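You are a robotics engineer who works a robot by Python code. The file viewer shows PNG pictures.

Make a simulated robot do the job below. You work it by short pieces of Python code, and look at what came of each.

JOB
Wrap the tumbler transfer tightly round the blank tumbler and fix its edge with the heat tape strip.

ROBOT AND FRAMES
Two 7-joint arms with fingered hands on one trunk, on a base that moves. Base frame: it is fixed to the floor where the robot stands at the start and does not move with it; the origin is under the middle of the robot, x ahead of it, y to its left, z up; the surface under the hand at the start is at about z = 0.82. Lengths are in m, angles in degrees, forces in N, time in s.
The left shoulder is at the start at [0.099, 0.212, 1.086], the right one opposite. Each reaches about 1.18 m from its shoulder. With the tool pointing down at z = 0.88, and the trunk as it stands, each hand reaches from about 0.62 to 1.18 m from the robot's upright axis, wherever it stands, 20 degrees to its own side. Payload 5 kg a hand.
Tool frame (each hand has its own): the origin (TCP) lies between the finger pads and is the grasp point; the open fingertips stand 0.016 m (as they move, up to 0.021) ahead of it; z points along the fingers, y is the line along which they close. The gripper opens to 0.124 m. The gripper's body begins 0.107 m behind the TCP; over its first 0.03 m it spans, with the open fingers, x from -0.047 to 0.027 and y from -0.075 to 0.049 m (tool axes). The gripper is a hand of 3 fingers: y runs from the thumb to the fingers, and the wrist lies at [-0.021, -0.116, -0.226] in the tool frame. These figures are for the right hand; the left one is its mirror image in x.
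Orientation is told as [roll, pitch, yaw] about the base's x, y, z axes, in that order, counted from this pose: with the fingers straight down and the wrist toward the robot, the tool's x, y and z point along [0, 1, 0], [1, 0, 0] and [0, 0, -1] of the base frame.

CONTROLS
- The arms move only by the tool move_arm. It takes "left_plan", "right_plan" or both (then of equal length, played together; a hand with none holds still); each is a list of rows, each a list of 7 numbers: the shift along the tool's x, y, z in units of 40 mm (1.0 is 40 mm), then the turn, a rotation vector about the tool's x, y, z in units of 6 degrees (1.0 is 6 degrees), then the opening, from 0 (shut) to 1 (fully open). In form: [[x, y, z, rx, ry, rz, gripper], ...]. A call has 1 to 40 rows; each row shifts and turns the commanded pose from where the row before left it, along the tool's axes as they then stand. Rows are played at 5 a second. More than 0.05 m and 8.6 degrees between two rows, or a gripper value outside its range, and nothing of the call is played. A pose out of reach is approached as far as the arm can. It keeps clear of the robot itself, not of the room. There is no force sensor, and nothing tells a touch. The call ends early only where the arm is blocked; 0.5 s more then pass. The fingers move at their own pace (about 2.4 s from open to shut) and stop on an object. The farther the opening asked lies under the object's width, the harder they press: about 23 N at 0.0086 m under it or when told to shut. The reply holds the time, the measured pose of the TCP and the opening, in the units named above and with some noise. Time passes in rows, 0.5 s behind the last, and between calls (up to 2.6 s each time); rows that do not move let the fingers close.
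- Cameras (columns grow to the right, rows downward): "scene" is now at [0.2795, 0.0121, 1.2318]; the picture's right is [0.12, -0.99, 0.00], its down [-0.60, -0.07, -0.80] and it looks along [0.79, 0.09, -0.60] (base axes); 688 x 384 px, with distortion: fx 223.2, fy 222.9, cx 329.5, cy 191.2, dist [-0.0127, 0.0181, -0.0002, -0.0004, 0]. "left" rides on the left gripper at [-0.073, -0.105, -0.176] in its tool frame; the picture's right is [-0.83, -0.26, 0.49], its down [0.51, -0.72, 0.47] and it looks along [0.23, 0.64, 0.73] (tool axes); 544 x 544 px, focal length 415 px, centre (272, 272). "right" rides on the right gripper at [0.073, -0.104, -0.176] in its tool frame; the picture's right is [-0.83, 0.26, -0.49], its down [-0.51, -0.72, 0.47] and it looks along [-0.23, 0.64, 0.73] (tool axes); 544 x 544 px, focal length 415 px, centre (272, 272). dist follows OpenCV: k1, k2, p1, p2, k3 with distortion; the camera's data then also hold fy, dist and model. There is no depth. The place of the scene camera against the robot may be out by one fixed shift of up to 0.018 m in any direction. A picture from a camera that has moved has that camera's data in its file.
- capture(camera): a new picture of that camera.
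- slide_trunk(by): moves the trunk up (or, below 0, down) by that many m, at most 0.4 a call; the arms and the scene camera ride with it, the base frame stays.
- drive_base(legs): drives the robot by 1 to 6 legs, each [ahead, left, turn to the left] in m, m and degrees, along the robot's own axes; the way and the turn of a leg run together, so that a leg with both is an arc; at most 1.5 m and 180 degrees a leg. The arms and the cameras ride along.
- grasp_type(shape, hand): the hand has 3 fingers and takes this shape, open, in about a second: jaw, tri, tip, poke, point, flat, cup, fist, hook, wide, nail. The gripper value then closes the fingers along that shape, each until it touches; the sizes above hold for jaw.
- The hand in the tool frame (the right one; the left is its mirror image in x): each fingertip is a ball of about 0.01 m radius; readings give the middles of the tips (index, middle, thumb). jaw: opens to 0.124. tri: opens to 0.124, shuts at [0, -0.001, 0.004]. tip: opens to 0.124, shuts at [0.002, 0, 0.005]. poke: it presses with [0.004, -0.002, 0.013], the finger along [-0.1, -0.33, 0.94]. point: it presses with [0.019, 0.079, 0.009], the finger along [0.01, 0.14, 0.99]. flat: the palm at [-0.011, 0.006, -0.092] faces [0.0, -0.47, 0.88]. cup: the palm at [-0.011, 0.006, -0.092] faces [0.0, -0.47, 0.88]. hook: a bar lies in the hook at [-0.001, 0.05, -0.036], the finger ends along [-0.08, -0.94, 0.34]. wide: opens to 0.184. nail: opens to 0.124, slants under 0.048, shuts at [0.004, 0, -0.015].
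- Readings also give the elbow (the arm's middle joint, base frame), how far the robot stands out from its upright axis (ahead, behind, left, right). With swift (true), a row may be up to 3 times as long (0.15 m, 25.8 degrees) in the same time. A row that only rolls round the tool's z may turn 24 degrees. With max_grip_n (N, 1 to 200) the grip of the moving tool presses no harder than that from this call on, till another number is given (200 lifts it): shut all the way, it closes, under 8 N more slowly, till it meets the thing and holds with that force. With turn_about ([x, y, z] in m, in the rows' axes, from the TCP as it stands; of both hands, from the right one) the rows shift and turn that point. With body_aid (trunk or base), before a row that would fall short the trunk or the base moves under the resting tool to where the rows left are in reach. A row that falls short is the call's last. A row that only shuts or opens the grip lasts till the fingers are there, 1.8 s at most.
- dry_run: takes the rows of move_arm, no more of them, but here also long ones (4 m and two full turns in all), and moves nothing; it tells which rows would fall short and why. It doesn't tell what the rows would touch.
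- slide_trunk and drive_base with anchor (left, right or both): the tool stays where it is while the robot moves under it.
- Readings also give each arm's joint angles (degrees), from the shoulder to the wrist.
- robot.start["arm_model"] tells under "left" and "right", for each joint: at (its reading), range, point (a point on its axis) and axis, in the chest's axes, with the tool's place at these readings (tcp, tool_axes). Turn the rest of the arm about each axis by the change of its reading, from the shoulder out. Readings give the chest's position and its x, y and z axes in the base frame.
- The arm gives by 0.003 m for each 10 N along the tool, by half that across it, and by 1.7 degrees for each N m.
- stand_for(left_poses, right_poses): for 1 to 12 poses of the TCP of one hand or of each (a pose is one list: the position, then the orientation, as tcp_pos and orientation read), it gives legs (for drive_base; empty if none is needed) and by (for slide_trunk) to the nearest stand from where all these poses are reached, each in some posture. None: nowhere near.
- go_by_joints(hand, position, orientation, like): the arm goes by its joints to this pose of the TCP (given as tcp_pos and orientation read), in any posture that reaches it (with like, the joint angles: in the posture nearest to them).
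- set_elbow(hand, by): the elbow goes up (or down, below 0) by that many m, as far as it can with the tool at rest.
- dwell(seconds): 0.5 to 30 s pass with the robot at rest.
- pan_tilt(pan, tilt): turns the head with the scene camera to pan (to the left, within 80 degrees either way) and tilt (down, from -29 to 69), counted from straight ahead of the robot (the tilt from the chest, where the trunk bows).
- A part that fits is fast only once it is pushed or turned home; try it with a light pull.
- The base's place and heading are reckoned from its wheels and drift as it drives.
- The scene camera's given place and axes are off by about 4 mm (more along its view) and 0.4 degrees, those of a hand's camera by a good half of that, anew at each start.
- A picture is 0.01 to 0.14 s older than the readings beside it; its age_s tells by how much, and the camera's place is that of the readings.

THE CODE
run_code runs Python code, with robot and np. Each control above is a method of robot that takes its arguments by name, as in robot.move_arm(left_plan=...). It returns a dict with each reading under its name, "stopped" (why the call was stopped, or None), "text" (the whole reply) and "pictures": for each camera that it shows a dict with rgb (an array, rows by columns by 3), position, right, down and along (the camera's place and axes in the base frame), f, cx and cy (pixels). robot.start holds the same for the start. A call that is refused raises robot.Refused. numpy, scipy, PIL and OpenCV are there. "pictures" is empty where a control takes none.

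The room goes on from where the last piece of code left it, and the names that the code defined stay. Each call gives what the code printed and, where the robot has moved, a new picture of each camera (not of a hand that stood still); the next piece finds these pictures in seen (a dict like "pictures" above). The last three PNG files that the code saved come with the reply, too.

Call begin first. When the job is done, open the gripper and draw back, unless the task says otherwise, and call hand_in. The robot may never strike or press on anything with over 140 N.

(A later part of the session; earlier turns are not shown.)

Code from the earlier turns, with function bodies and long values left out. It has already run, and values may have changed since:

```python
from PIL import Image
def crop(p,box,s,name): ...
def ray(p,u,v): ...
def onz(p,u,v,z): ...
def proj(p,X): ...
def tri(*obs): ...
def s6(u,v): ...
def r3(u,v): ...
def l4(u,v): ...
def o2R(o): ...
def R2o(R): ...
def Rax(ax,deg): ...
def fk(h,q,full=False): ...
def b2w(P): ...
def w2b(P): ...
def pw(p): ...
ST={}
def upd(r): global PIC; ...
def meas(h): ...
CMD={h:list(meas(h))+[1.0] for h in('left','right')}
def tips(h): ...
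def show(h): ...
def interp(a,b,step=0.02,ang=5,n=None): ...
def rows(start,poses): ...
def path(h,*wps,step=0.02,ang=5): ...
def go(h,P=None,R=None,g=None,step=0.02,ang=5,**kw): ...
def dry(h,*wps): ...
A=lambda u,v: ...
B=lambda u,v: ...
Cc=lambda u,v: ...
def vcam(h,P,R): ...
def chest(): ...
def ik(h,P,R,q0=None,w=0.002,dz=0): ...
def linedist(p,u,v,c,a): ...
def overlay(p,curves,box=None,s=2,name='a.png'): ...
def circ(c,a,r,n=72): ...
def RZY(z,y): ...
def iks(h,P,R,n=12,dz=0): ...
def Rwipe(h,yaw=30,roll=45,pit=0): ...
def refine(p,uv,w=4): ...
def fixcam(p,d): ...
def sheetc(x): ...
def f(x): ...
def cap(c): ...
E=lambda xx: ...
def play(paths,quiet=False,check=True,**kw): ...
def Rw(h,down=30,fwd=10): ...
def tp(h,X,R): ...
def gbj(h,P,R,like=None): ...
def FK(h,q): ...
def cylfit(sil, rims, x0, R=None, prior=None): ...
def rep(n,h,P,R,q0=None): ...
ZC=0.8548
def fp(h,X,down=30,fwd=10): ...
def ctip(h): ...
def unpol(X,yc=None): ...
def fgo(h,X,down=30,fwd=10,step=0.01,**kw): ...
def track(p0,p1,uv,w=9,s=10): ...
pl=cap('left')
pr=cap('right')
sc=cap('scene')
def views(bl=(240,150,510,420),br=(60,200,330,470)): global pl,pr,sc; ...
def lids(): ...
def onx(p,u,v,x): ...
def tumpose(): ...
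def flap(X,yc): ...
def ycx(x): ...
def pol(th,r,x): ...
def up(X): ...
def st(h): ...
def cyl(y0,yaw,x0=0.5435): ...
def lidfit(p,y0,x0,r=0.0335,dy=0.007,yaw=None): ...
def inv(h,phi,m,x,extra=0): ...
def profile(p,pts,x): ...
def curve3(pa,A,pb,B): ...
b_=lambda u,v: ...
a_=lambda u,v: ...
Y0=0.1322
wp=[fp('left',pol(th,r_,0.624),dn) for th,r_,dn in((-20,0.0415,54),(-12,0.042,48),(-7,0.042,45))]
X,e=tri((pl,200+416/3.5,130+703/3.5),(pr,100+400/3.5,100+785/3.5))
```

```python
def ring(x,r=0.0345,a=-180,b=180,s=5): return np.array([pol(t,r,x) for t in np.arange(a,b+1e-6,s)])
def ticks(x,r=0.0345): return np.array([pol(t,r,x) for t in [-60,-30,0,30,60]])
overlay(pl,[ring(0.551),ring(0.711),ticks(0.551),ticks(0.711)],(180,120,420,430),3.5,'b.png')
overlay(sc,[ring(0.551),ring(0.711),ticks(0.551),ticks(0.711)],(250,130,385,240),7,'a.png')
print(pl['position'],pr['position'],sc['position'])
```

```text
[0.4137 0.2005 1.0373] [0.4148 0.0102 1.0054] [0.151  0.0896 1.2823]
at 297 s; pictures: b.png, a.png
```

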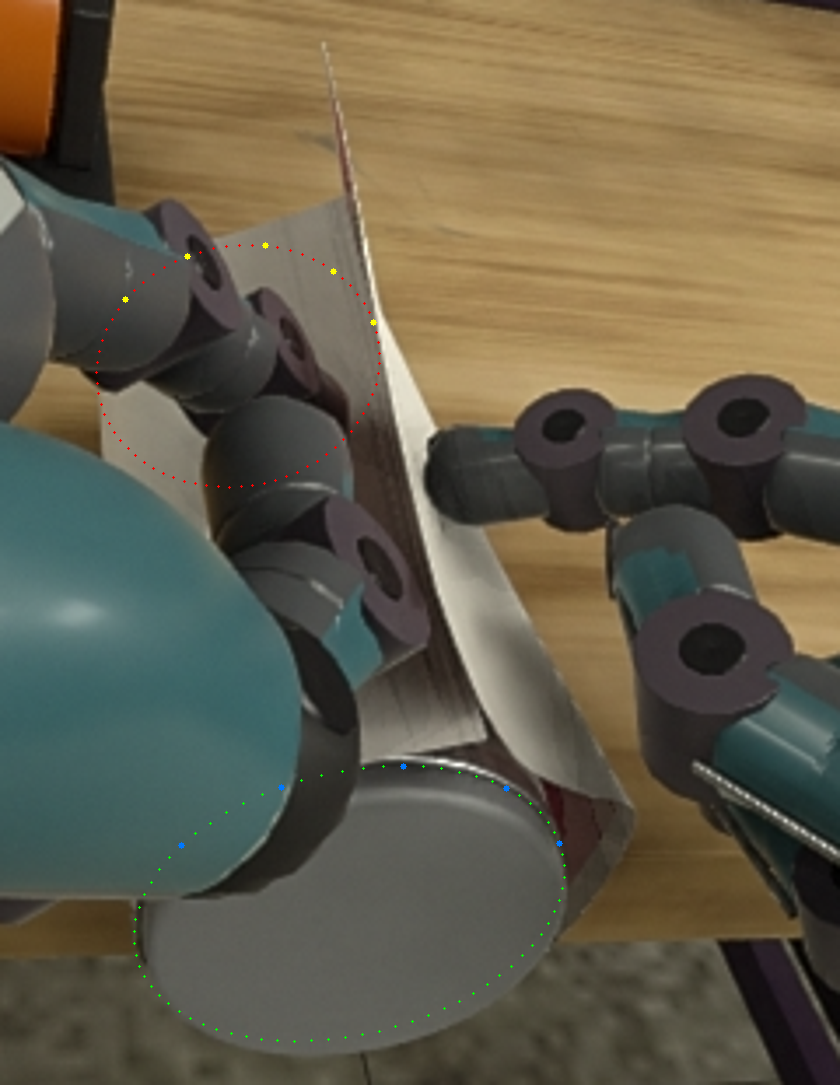

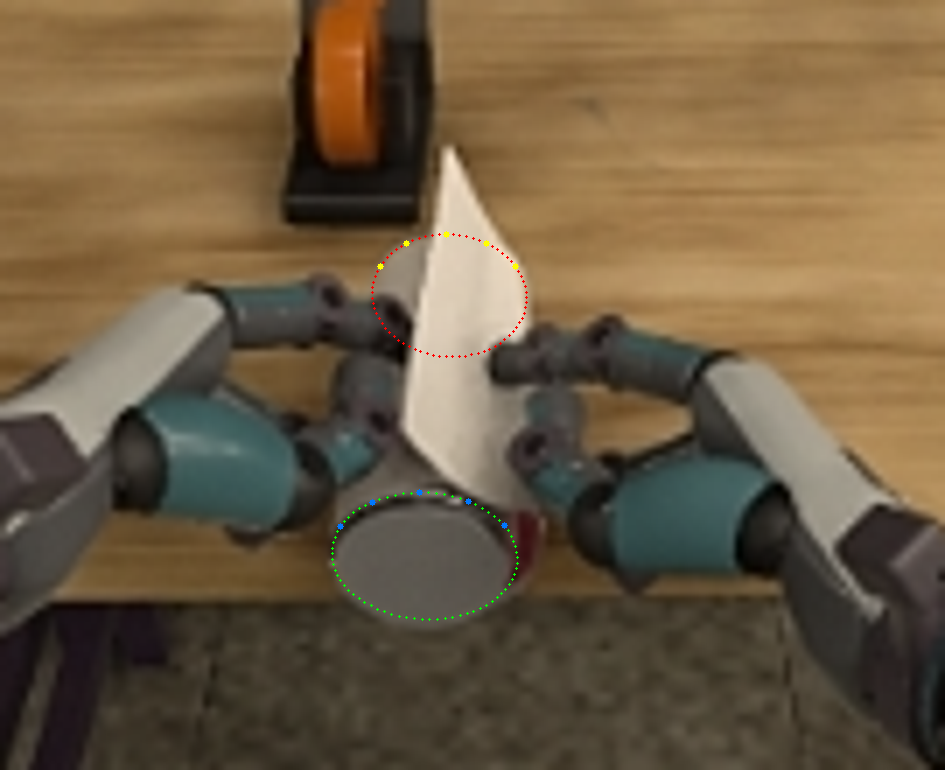

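```python
def arc(h,ths,r,x,down,fwd=10):
    n=len(ths);rs=np.broadcast_to(r,n);xs=np.broadcast_to(x,n);ds=np.broadcast_to(down,n)
    return [fp(h,pol(t,rr,xx),dd,fwd) for t,rr,xx,dd in zip(ths,rs,xs,ds)]
pl0,pr0=pl,pr
play({'left':arc('left',np.linspace(-7,3,6)[1:],0.0422,0.624,45)},quiet=True)
views((200,130,500,430),(100,100,400,400)); st('left'); st('right');print(lidfit(pl,Y0,0.547),lidfit(pr,Y0,0.545))
```

```text
left cmd (3.0, 0.0422, 0.624) meas (1.9, 0.0432, 0.6267) tip [-0.0202, 0.0782, -0.0001] q4,6 133.7 -57.1
right cmd (44.4, 0.0391, 0.627) meas (45.5, 0.0414, 0.6271) tip [0.0188, 0.0764, -0.0008] q4,6 129.6 -48.8
(0.548, 0.1344, 0.18) (0.5445, 0.1332, 0.188)
at 299 s; pictures: scene, right, left, a.png, b.png, c.png
```

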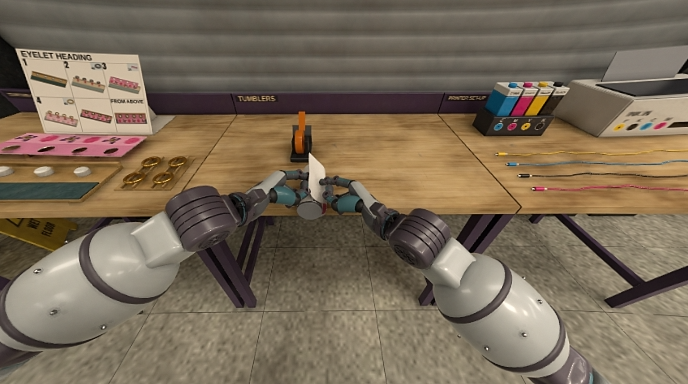

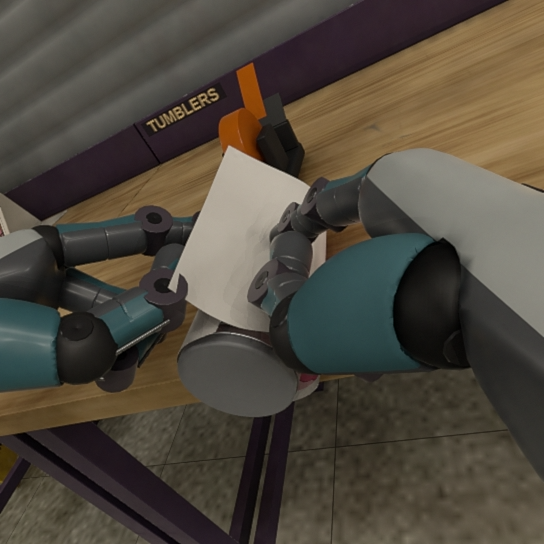

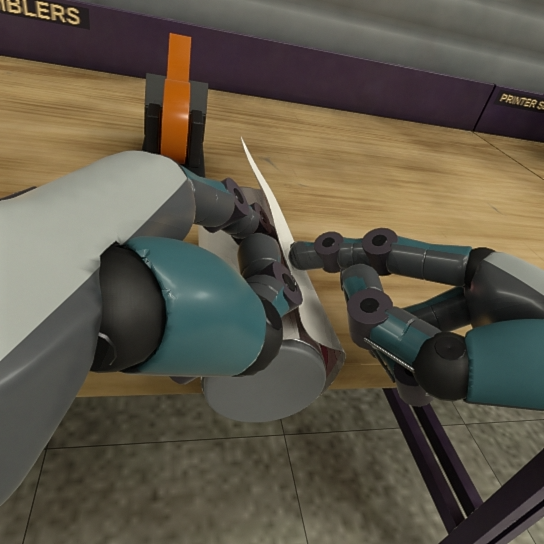

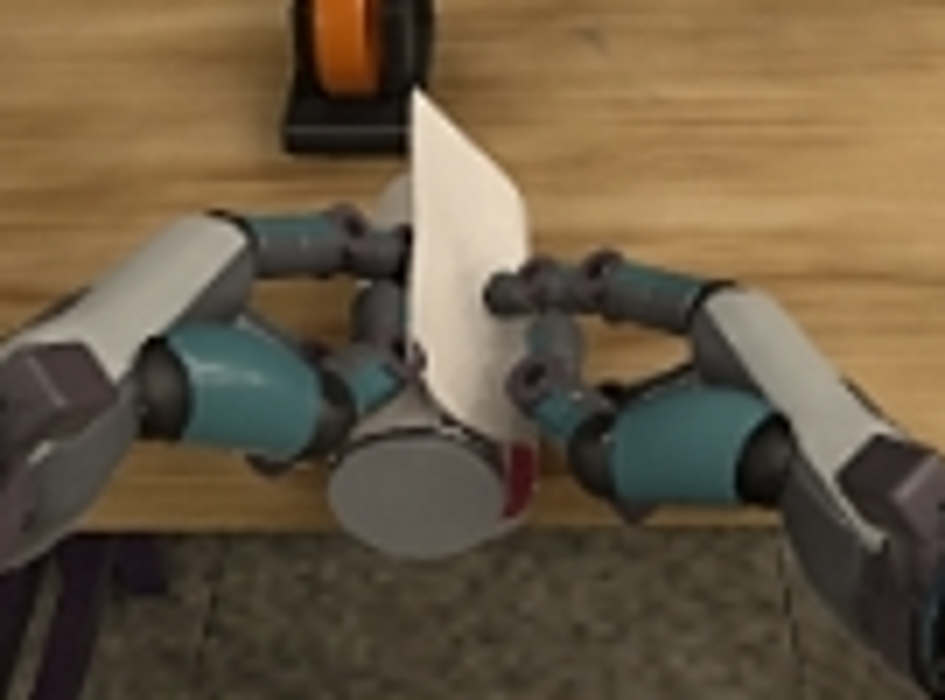

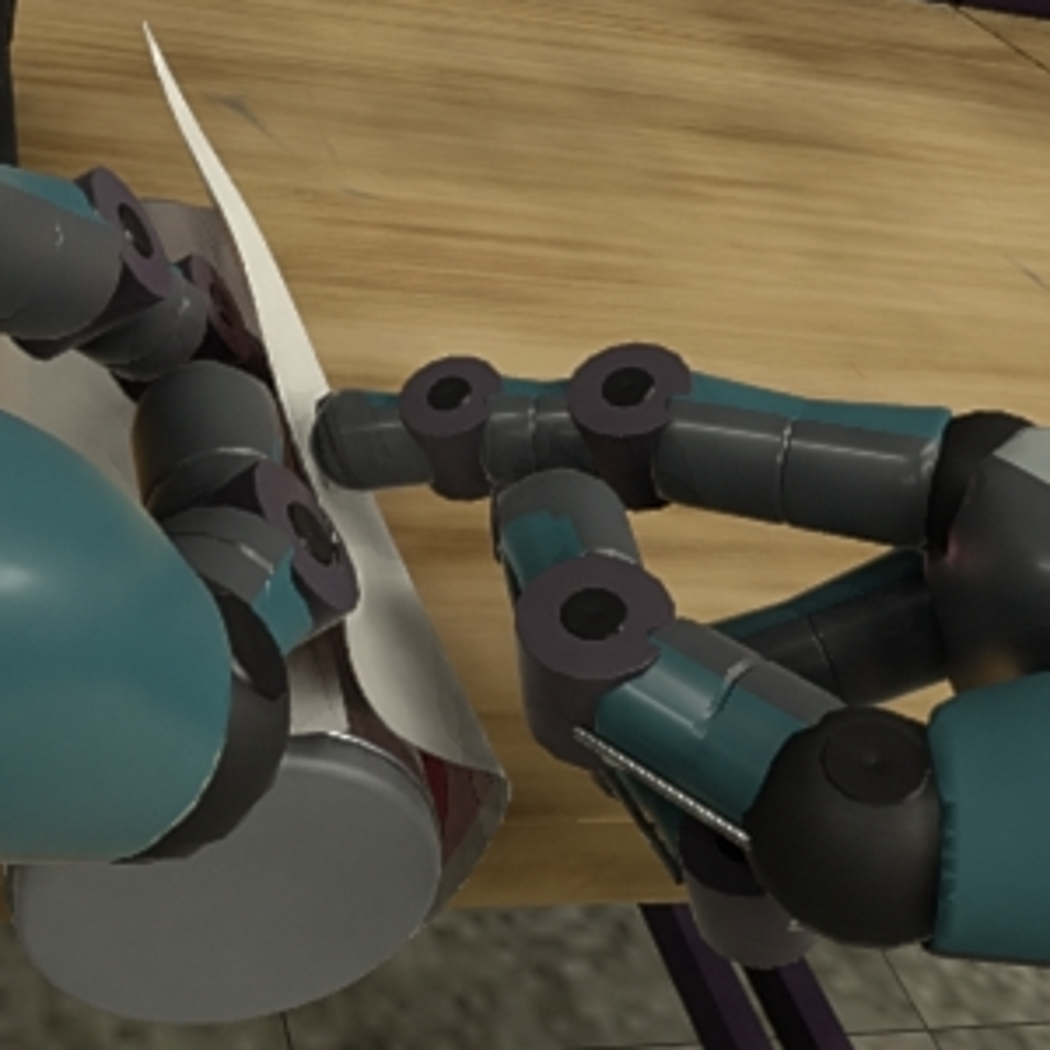

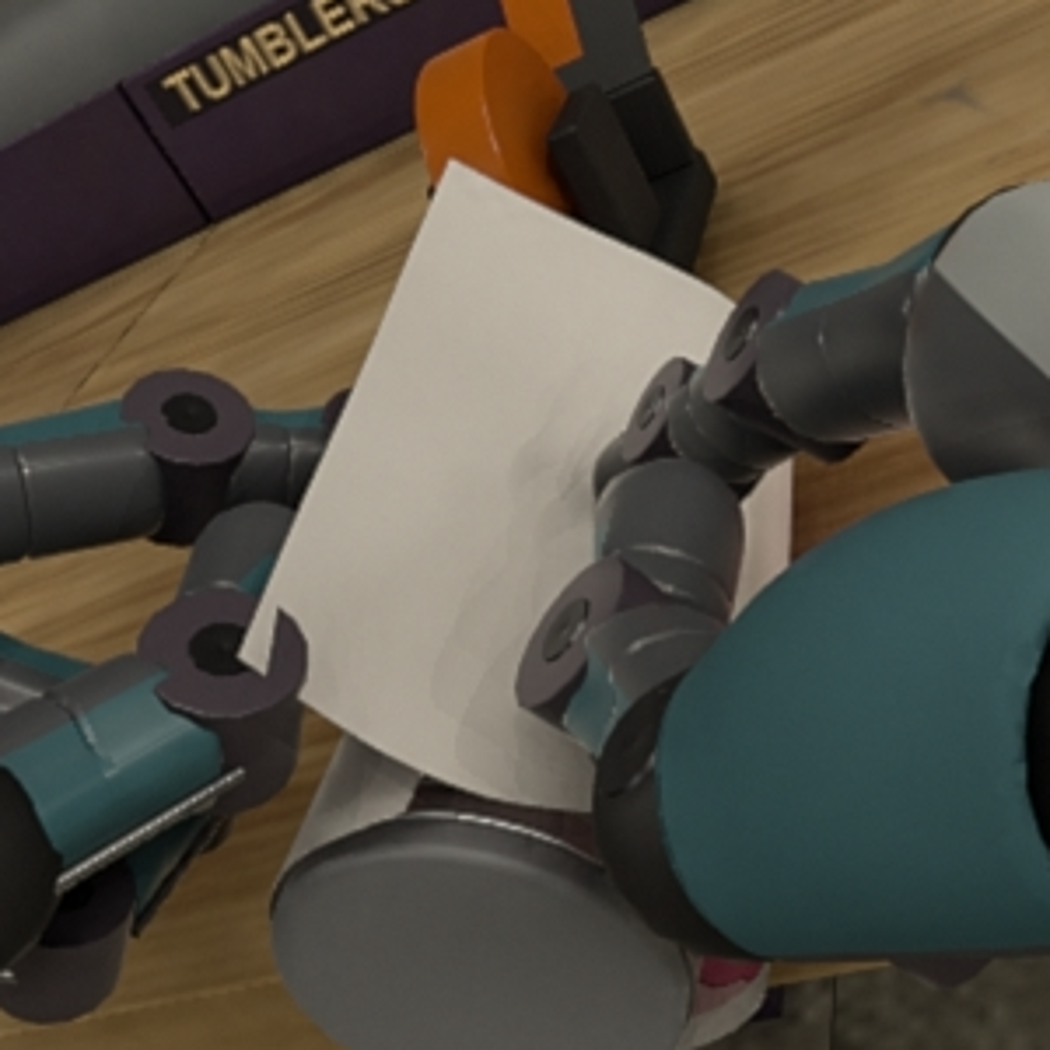

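```python
Y0=0.1338
X=onx(pl,200+346/3.5,130+730/3.5,0.551);print('A near',X,up(X))
X,e=tri((pl,200+346/3.5,130+730/3.5),(pr,100+408/3.5,100+810/3.5));print('A near tri',X,e,up(X))
X,e=tri((pl,200+146/3.5,130+21/3.5),(pr,100+450/3.5,100+160/3.5));print('B far',X,e,up(X))
X=onx(pr,100+237/3.5,100+655/3.5,0.551);print('B near',X,up(X))
st('left');st('right');print(tips('left'),tips('right'))
overlay(pl,[ring(0.551),ring(0.711),ticks(0.551),ticks(0.711)],(220,160,360,380),5,'b.png')
```

```text
A near [0.551  0.1243 0.8911] (16.6, 0.0379, 0.551)
A near tri [0.549  0.125  0.8914] [0.0014, 0.0014] (15.5, 0.0379, 0.549)
B far [0.7119 0.1413 0.9303] [0.0025, 0.0025] (-6.8, 0.076, 0.7119)
B near [0.551  0.1343 0.9218] (0.7, 0.067, 0.551)
left cmd (5.2, 0.0423, 0.624) meas (4.0, 0.0433, 0.6267) tip [-0.0202, 0.0782, -0.0001] q4,6 133.7 -57.1
right cmd (46.0, 0.0403, 0.627) meas (47.0, 0.0426, 0.6271) tip [0.0188, 0.0764, -0.0008] q4,6 129.6 -48.8
[[0.6267 0.1308 0.898 ]
 [0.5293 0.1921 0.9116]
 [0.58   0.1453 0.9171]] [[0.6271 0.1027 0.8839]
 [0.5303 0.0422 0.8821]
 [0.5827 0.0837 0.8998]]
at 299 s; pictures: b.png
```

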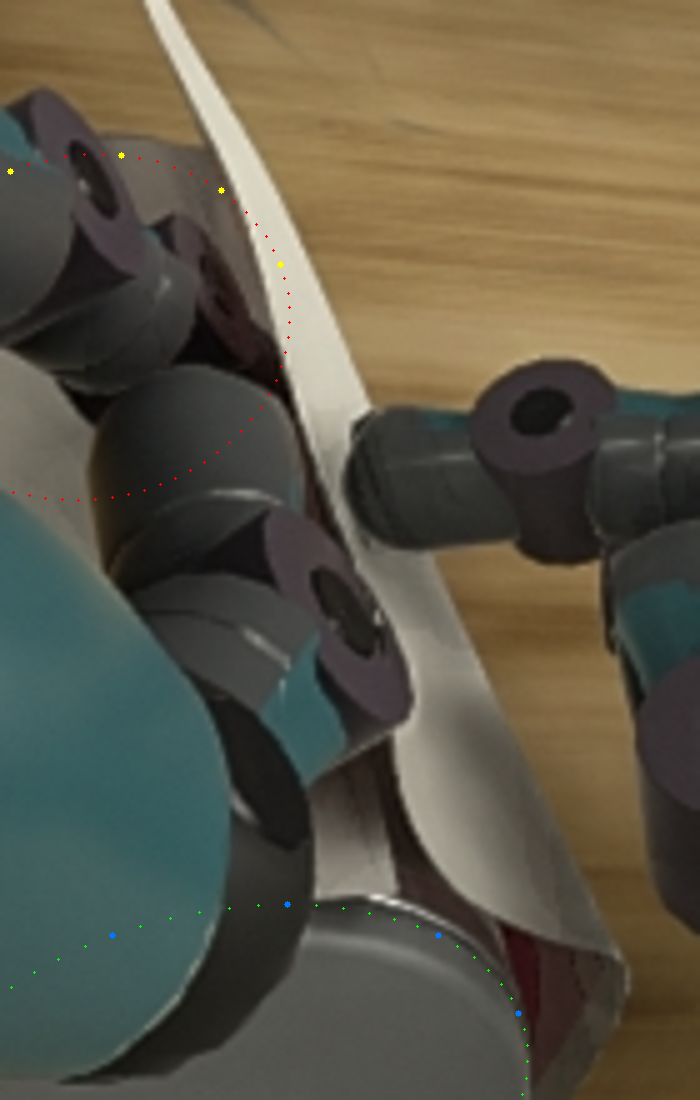

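```python
def rollA(th0,d0,d1,n,r=0.0418,x=0.624,k=0.209):
    ds=np.linspace(d0,d1,n+1)[1:];return arc('left',th0+k*(ds-d0),r,x,ds),th0+k*(d1-d0)
p,t=rollA(5.2,45,-8,14)
print(robot.dry_run(left_plan=rows(CMD['left'],p))['text'])
pL,thA=rollA(5.2,45,25,7)
pR=arc('right',np.linspace(46,40,8)[1:],np.linspace(0.0403,0.043,8)[1:],np.linspace(0.627,0.632,8)[1:],30)
play({'left':pL,'right':pR},quiet=True)
views((200,130,500,430),(100,100,400,400)); st('left'); st('right');print(lidfit(pl,Y0,0.547),lidfit(pr,Y0,0.545))
```

```text
every row is in reach
left fingertips at the last pose, as now bent (base frame): [[0.66, 0.256, 0.896], [0.583, 0.334, 0.855], [0.625, 0.294, 0.896]]
left cmd (1.0, 0.0418, 0.624) meas (1.1, 0.0426, 0.6258) tip [-0.0187, 0.0777, 0.0012] q4,6 130.4 -36.9
right cmd (40.0, 0.043, 0.632) meas (42.0, 0.0455, 0.6277) tip [0.0188, 0.0764, -0.0008] q4,6 129.4 -49.4
(0.547, 0.1336, 0.149) (0.543, 0.1352, 0.177)
at 301 s; pictures: scene, right, left, a.png, b.png, c.png
```

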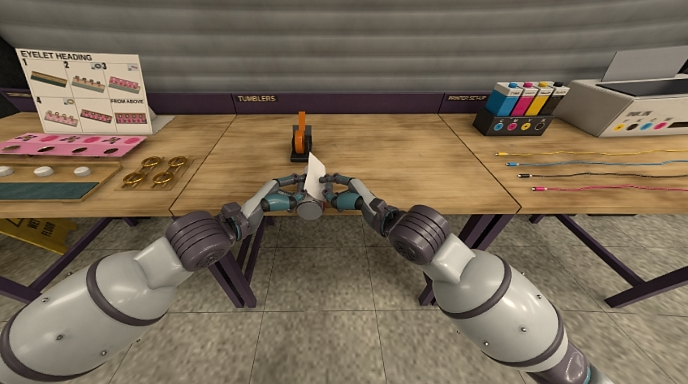

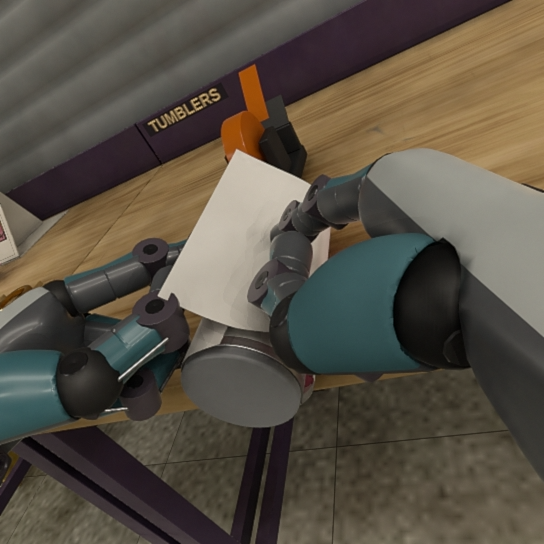

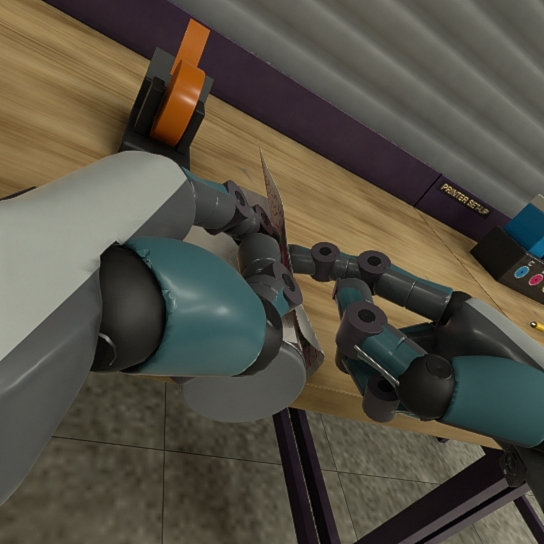

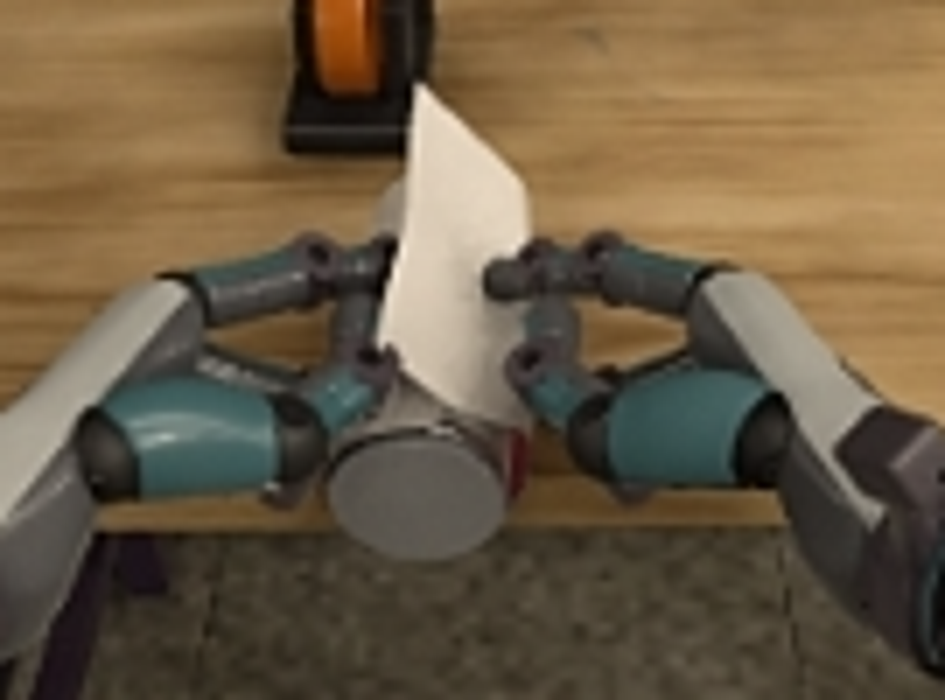

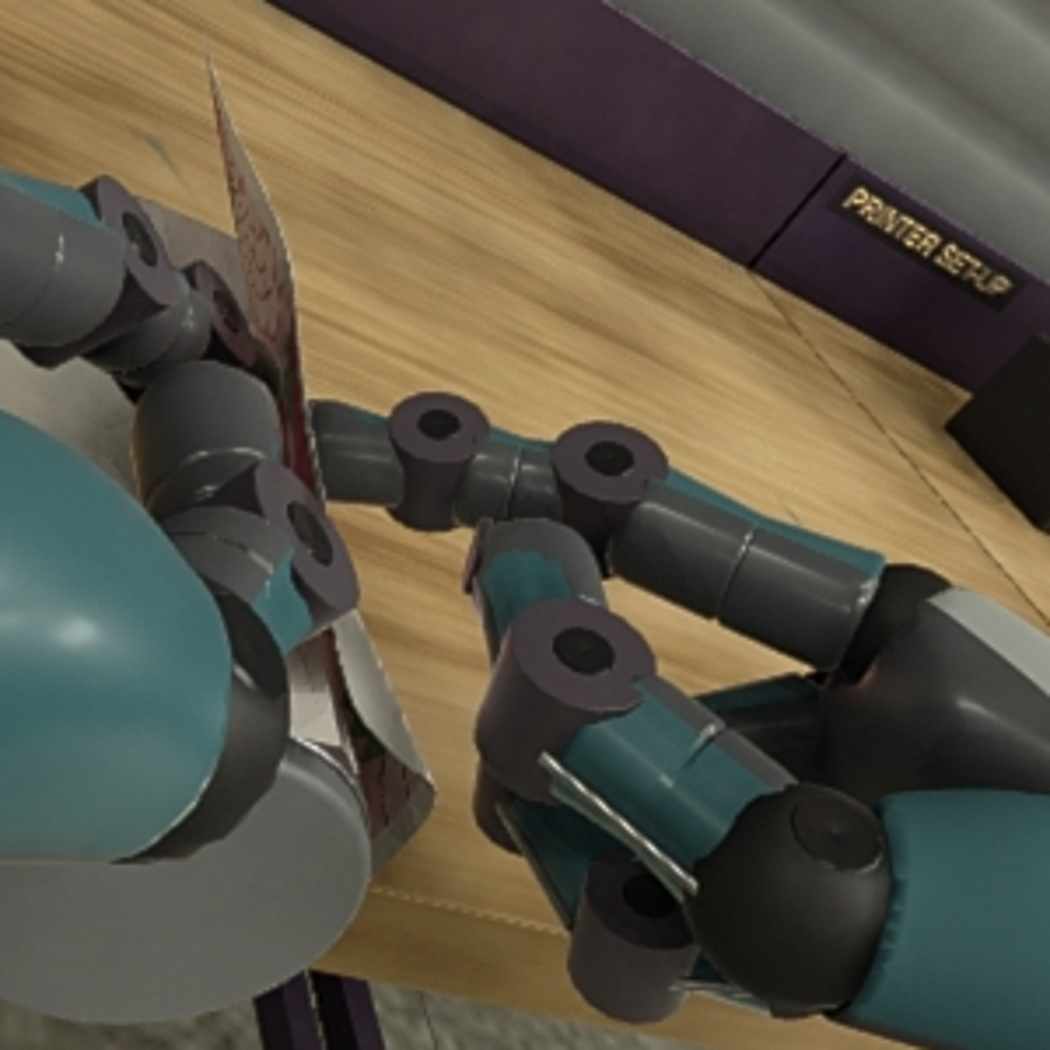

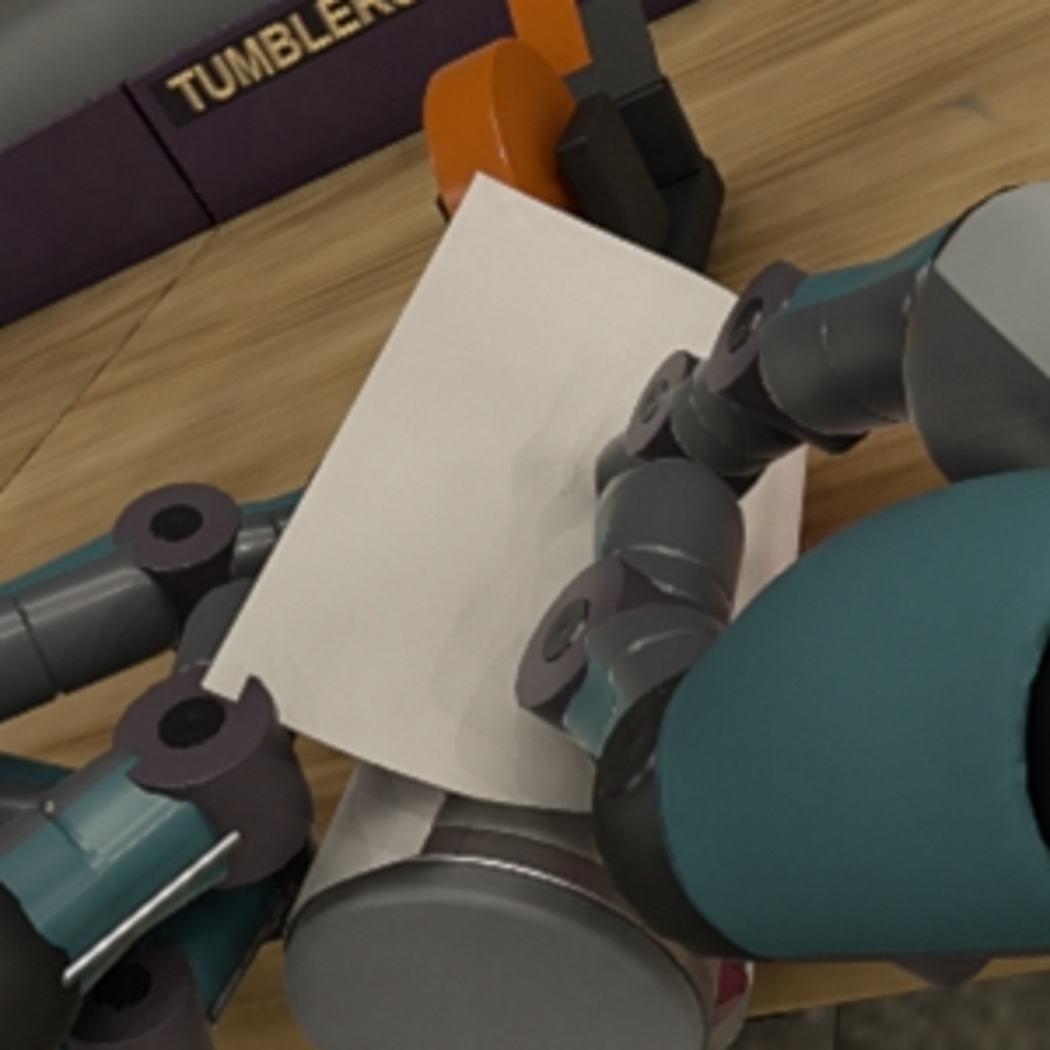

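```python
Y0=0.1342
t0=up(ctip('left'))[0];tb=up(ctip('right'))
pL,thA=rollA(t0,25,5,8)
pR=arc('right',np.linspace(tb[0],31,9)[1:],0.0425,np.linspace(0.632,0.640,9)[1:],30)
play({'left':pL,'right':pR},quiet=True)
views((200,130,500,430),(100,130,400,450)); st('left'); st('right');print(lidfit(pl,Y0,0.547),lidfit(pr,Y0,0.545))
```

```text
left cmd (-2.6, 0.0418, 0.624) meas (-3.6, 0.0426, 0.6245) tip [-0.0197, 0.077, 0.0003] q4,6 125.3 -17.5
right cmd (31.0, 0.0425, 0.64) meas (30.6, 0.0443, 0.6376) tip [0.0188, 0.0764, -0.0008] q4,6 128.4 -49.9
(0.548, 0.1272, 0.151) (0.541, 0.1272, 0.113)
at 303 s; pictures: scene, right, left, a.png, b.png, c.png
```

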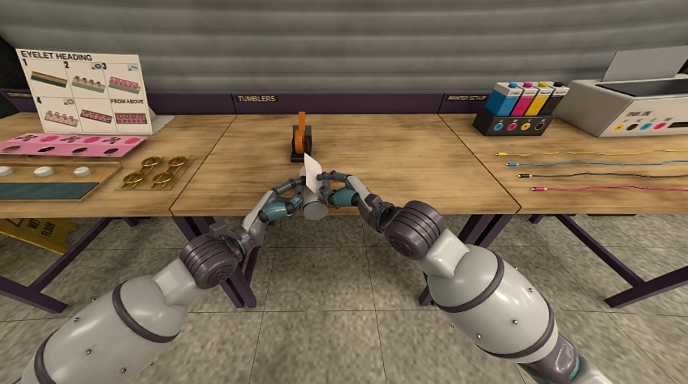

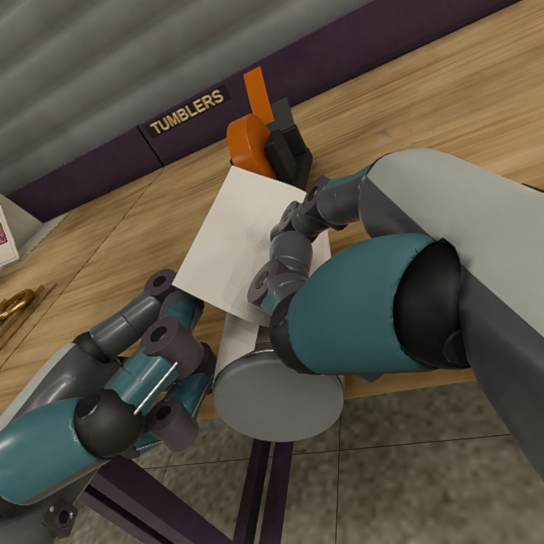

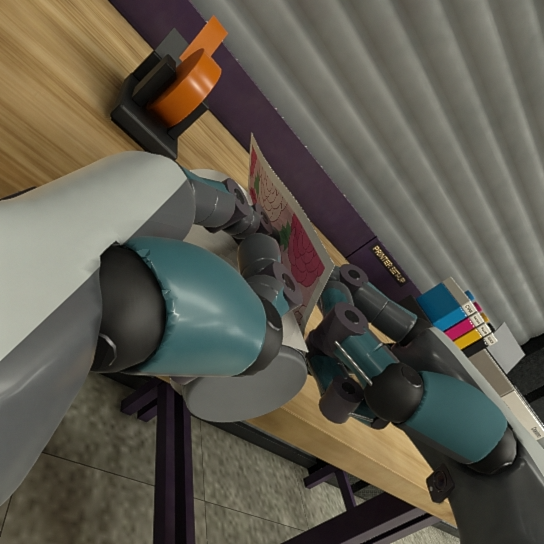

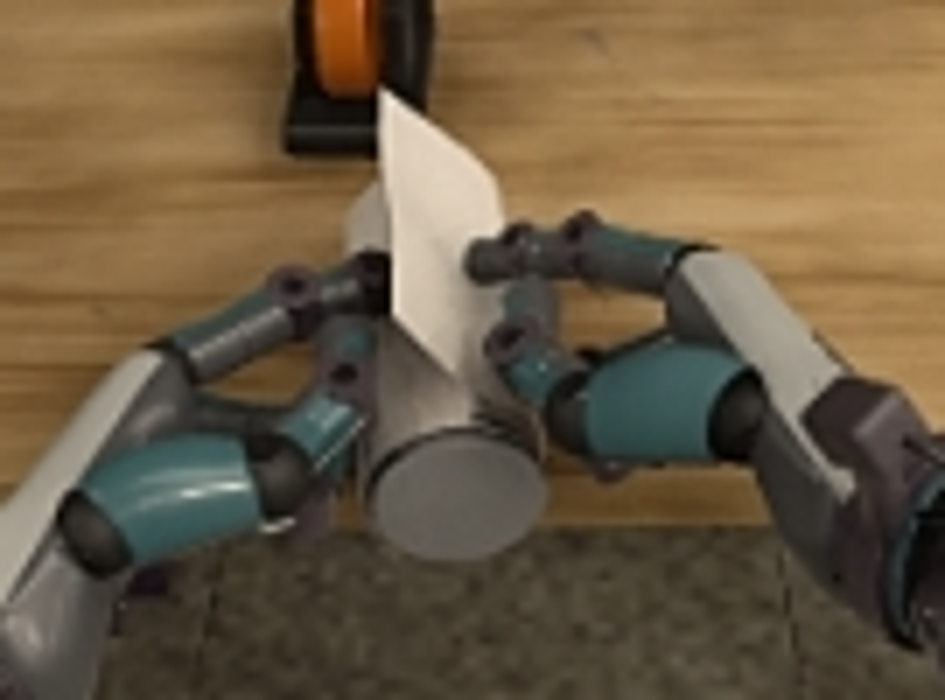

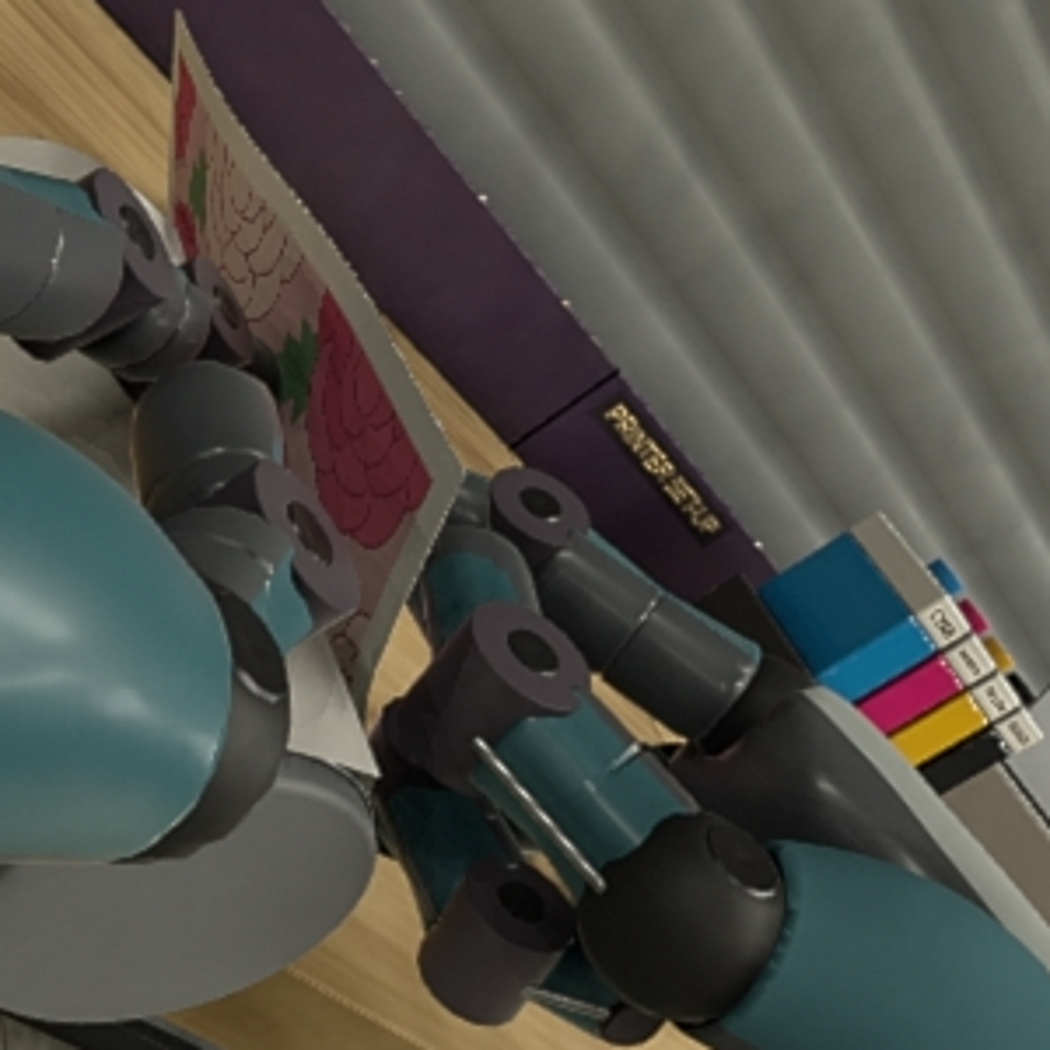

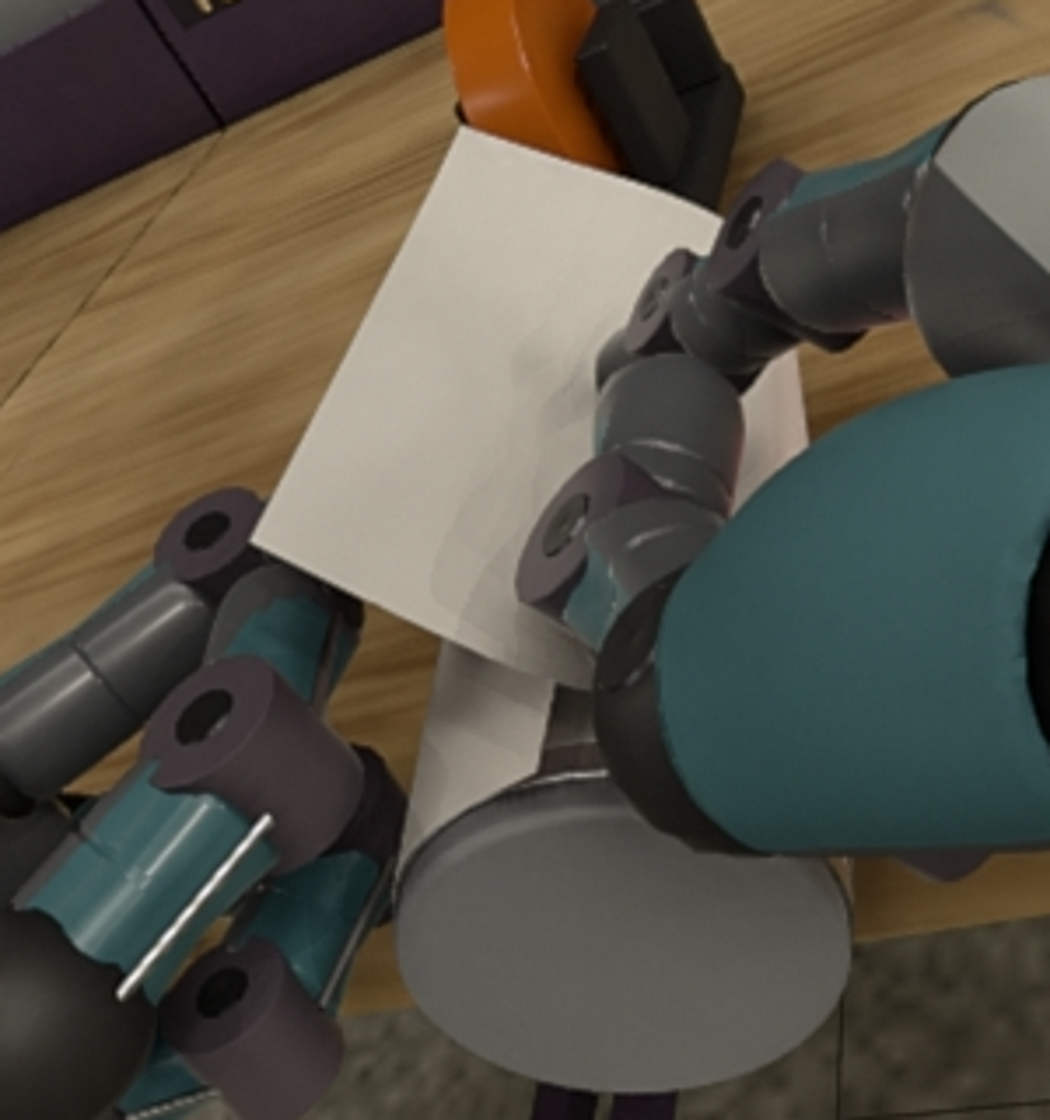

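```python
for yw in [4,8,12]:
    print(yw,lidfit(pl,0.118,0.547,dy=0.012,yaw=yw),lidfit(pr,0.118,0.545,dy=0.012,yaw=yw))
print(tips('left'),tips('right'))
```

```text
4 (0.5495, 0.1208, 0.184) (0.5415, 0.1204, 0.174)
8 (0.5495, 0.1172, 0.193) (0.542, 0.1184, 0.218)
12 (0.548, 0.1164, 0.15) (0.5425, 0.1164, 0.193)
[[0.6245 0.1369 0.8973]
 [0.5284 0.1933 0.8685]
 [0.5787 0.1618 0.9028]] [[0.6376 0.1115 0.8929]
 [0.541  0.0507 0.8915]
 [0.5934 0.0925 0.909 ]]
at 303 s; pictures: none, as the robot has not moved
```

```python
Ylid=0.1178
for yw in [9]:
    C=cyl(Ylid,yw,0.5455)
    overlay(sc,C,(270,140,360,230),9,'a.png');overlay(pl,C,(150,120,380,430),3.5,'b.png');overlay(pr,C,(150,150,380,450),3.5,'c.png')
```

```text
at 303 s; pictures: a.png, b.png, c.png
```

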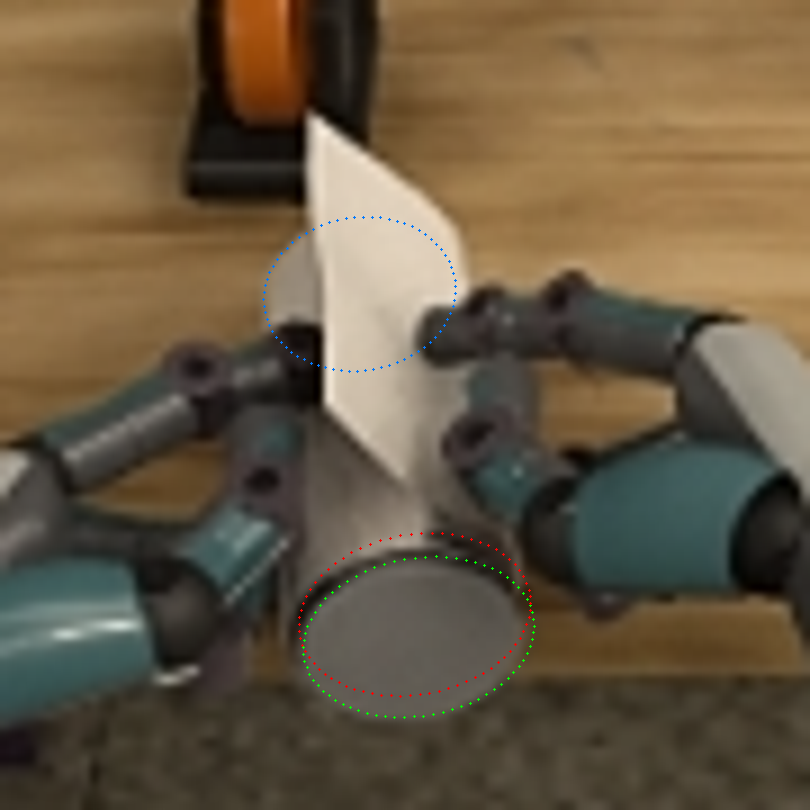

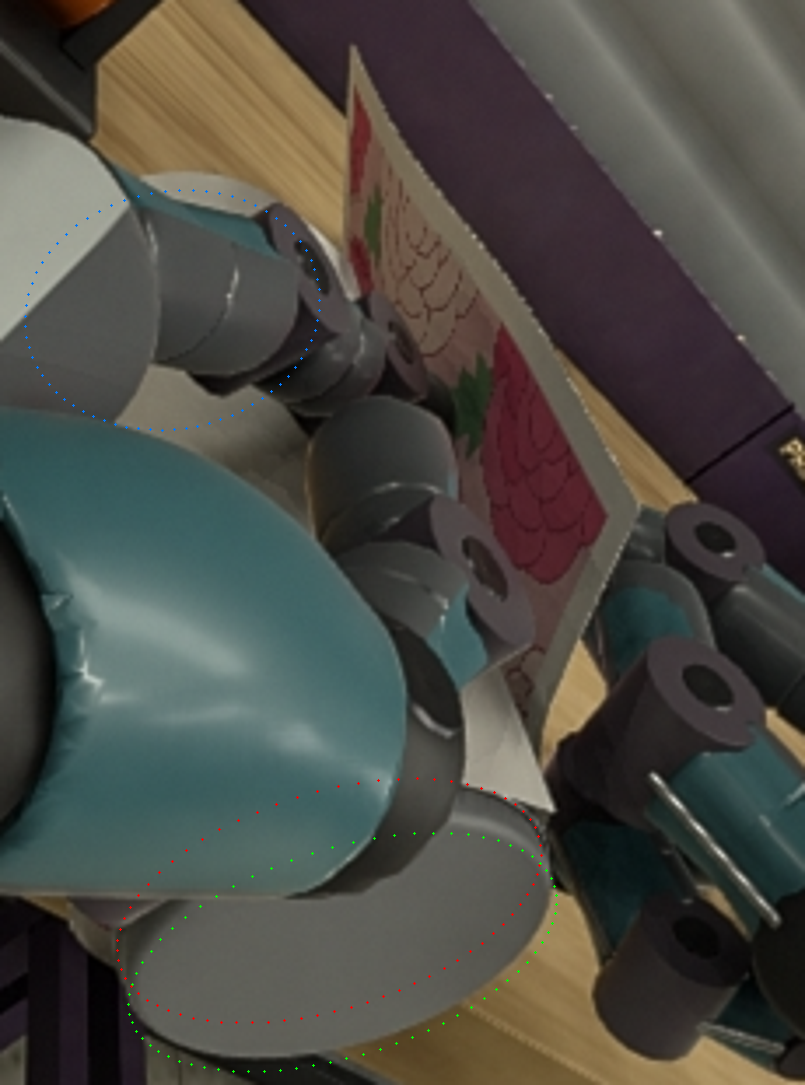

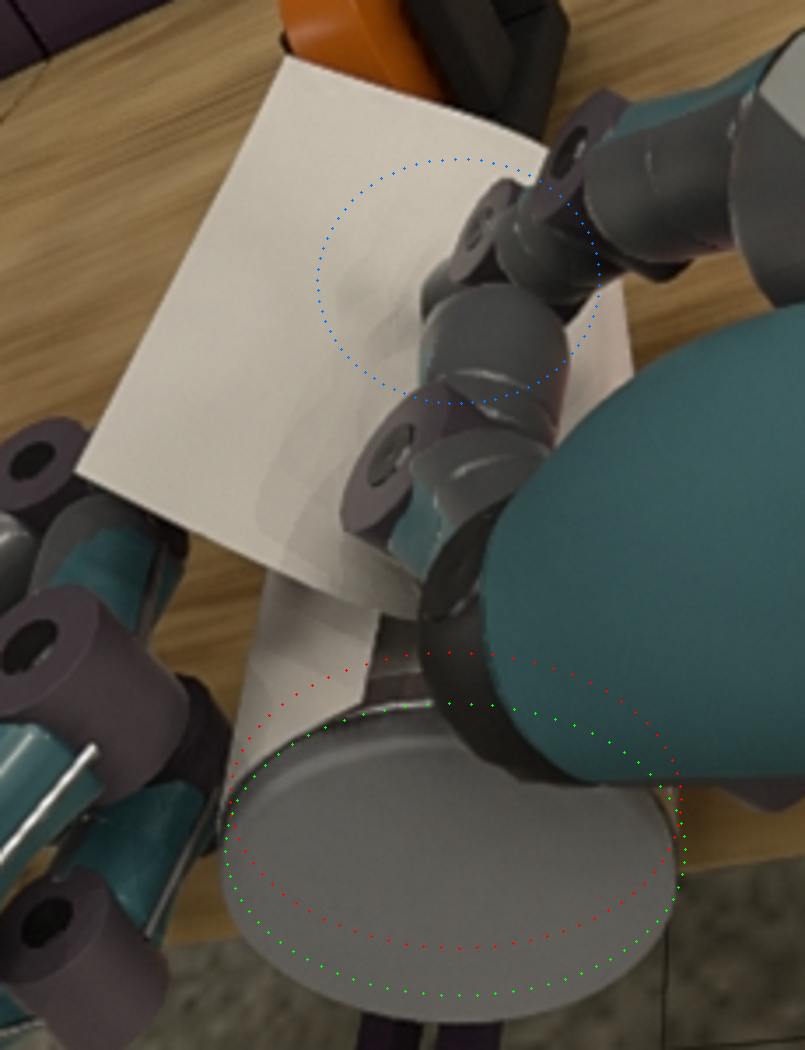

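```python
YAW=9;Y0=0.1180+(0.627-0.5455)*np.tan(np.radians(9))
def tb(X):
    a=np.array([np.cos(np.radians(YAW)),np.sin(np.radians(YAW)),0]);c=np.array([0.5455,ycx(0.5455),ZC]);d=X-c;t=d@a;w=d-t*a;side=np.cross(a,[0,0,1.])
    th=np.degrees(np.arctan2(w@side,w[2]));r=np.linalg.norm(w);l=np.sqrt(max(r*r-0.0345**2,0))
    return 'th %.1f r %.4f t %.4f | flat(B) %.1f flat(A) %.1f'%(th,r,t,th+np.degrees(np.arctan2(l,0.0345)-l/0.0345),th-np.degrees(np.arctan2(l,0.0345)-l/0.0345))
L=lambda u,v:(pl,150+u/3.5,120+v/3.5);Rr=lambda u,v:(pr,150+u/3.5,150+v/3.5)
for n,o in [('Bnear',(L(638,510),Rr(77,471))),('Bfar',(L(352,46),Rr(287,56))),('Anear',(L(553,811),Rr(361,706)))]:
    X,e=tri(*o);print(n,X,e,tb(X))
print(tb(tips('left')[0]),tb(tips('right')[0]))
show('left');show('right')
```

```text
Bnear [0.5641 0.1423 0.9302] [0.0021, 0.0021] th -15.6 r 0.0783 t 0.0221 | flat(B) -68.4 flat(A) 37.2
Bfar [0.7229 0.1585 0.9211] [0.0027, 0.0027] th -10.5 r 0.0674 t 0.1816 | flat(B) -47.4 flat(A) 26.4
Anear [0.5492 0.1155 0.8918] [0.003, 0.003] th 4.7 r 0.0371 t 0.0033 | flat(B) 3.6 flat(A) 5.8
th -8.5 r 0.0430 t 0.0810 | flat(B) -14.4 flat(A) -2.5 th 28.7 r 0.0434 t 0.0900 | flat(B) 22.3 flat(A) 35.1
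left P [0.549  0.1254 0.8756] o [-84.4  -1.6  10.3] gap 0.1189 err mm [ 0.7  1.4 -0.6] deg 1.1 q [41.2, 43.7, -29.4, 125.3, 32.0, -17.5, 96.0] elb [0.075 0.622 0.794]
right P [0.5624 0.1149 0.87  ] o [60.1 -4.7 -9.2] gap 0.1193 err mm [-1.5  0.4  2.3] deg 0.7 q [52.7, 34.7, -34.0, 128.4, 27.5, -49.9, 84.0] elb [ 0.142 -0.375  0.771]
at 303 s; pictures: none, as the robot has not moved
```

```python
def toolray(p,u,v,h):
    P,R=meas(h);o,d=ray(p,u,v);o=R.T@(o-P);d=R.T@d
    if h=='left': o=o*[-1,1,1];d=d*[-1,1,1]
    return o,d
def tri2(rs):
    A=np.zeros((3,3));b=np.zeros(3)
    for o,d in rs: M=np.eye(3)-np.outer(d,d);A+=M;b+=M@o
    X=np.linalg.solve(A,b);return X,[round(float(np.linalg.norm(np.cross(X-o,d))),4) for o,d in rs]
KN={}
for n,a,b in [('midPIP',(45,922),(695,938)),('midDIP',(195,745),(590,775)),('thumbIP',(30,647),(707,686)),('idxPIP',(30,462),(714,540))]:
    X,e=tri2([toolray(*Rr(*a),'left'),toolray(*L(*b),'right')]);KN[n]=X;print(n,X,e)
def kn(h,n,P=None,R=None):
    if P is None: P,R=meas(h)
    return P+R@(KN[n]*([-1,1,1] if h=='left' else 1))
for h in ['left','right']:
    for n in KN: print(h,n,kn(h,n),tb(kn(h,n)))
print(ST['left_fingertips'],ST['right_fingertips'])
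print([j['range'] for j in robot.start['arm_model']['left']['joints']] if 'joints' in robot.start['arm_model']['left'] else robot.start['arm_model']['left'].keys())
crop(pr,(120,280,300,470),5,'a.png');crop(pl,(250,270,400,440),6,'b.png')
```

```text
midPIP [ 0.0197 -0.0274 -0.0326] [0.0015, 0.0015]
midDIP [ 0.035  -0.0188 -0.0078] [0.0038, 0.0038]
thumbIP [ 0.0483 -0.0089 -0.0229] [0.0024, 0.0024]
idxPIP [ 0.0433  0.0403 -0.0371] [0.0021, 0.0021]
left midPIP [0.5159 0.1505 0.8976] th -40.6 r 0.0564 t -0.0242 | flat(B) -62.5 flat(A) -18.8
left midDIP [0.5287 0.1262 0.9107] th -10.9 r 0.0569 t -0.0153 | flat(B) -33.3 flat(A) 11.6
left thumbIP [0.5356 0.1414 0.9256] th -19.2 r 0.0750 t -0.0061 | flat(B) -67.2 flat(A) 28.8
left idxPIP [0.5815 0.1646 0.9234] th -30.5 r 0.0796 t 0.0429 | flat(B) -85.3 flat(A) 24.3
right midPIP [0.5298 0.1015 0.901 ] th 16.7 r 0.0482 t -0.0181 | flat(B) 5.1 flat(A) 28.4
right midDIP [0.5428 0.1289 0.9026] th -13.1 r 0.0491 t -0.0009 | flat(B) -25.8 flat(A) -0.5
right thumbIP [0.55   0.1211 0.9224] th -2.0 r 0.0676 t 0.0050 | flat(B) -39.3 flat(A) 35.3
right idxPIP [0.5959 0.0988 0.9291] th 19.9 r 0.0790 t 0.0468 | flat(B) -34.1 flat(A) 73.8
[[-0.0197, 0.077, 0.0003], [0.0137, -0.0083, -0.0694], [-0.0231, 0.0365, -0.0329]] [[0.0188, 0.0764, -0.0008], [-0.0139, -0.0091, -0.069], [0.0227, 0.0372, -0.0329]]
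dict_keys(['at', 'range', 'point', 'axis', 'slides', 'tcp', 'tool_axes'])
at 303 s; pictures: a.png, b.png
```

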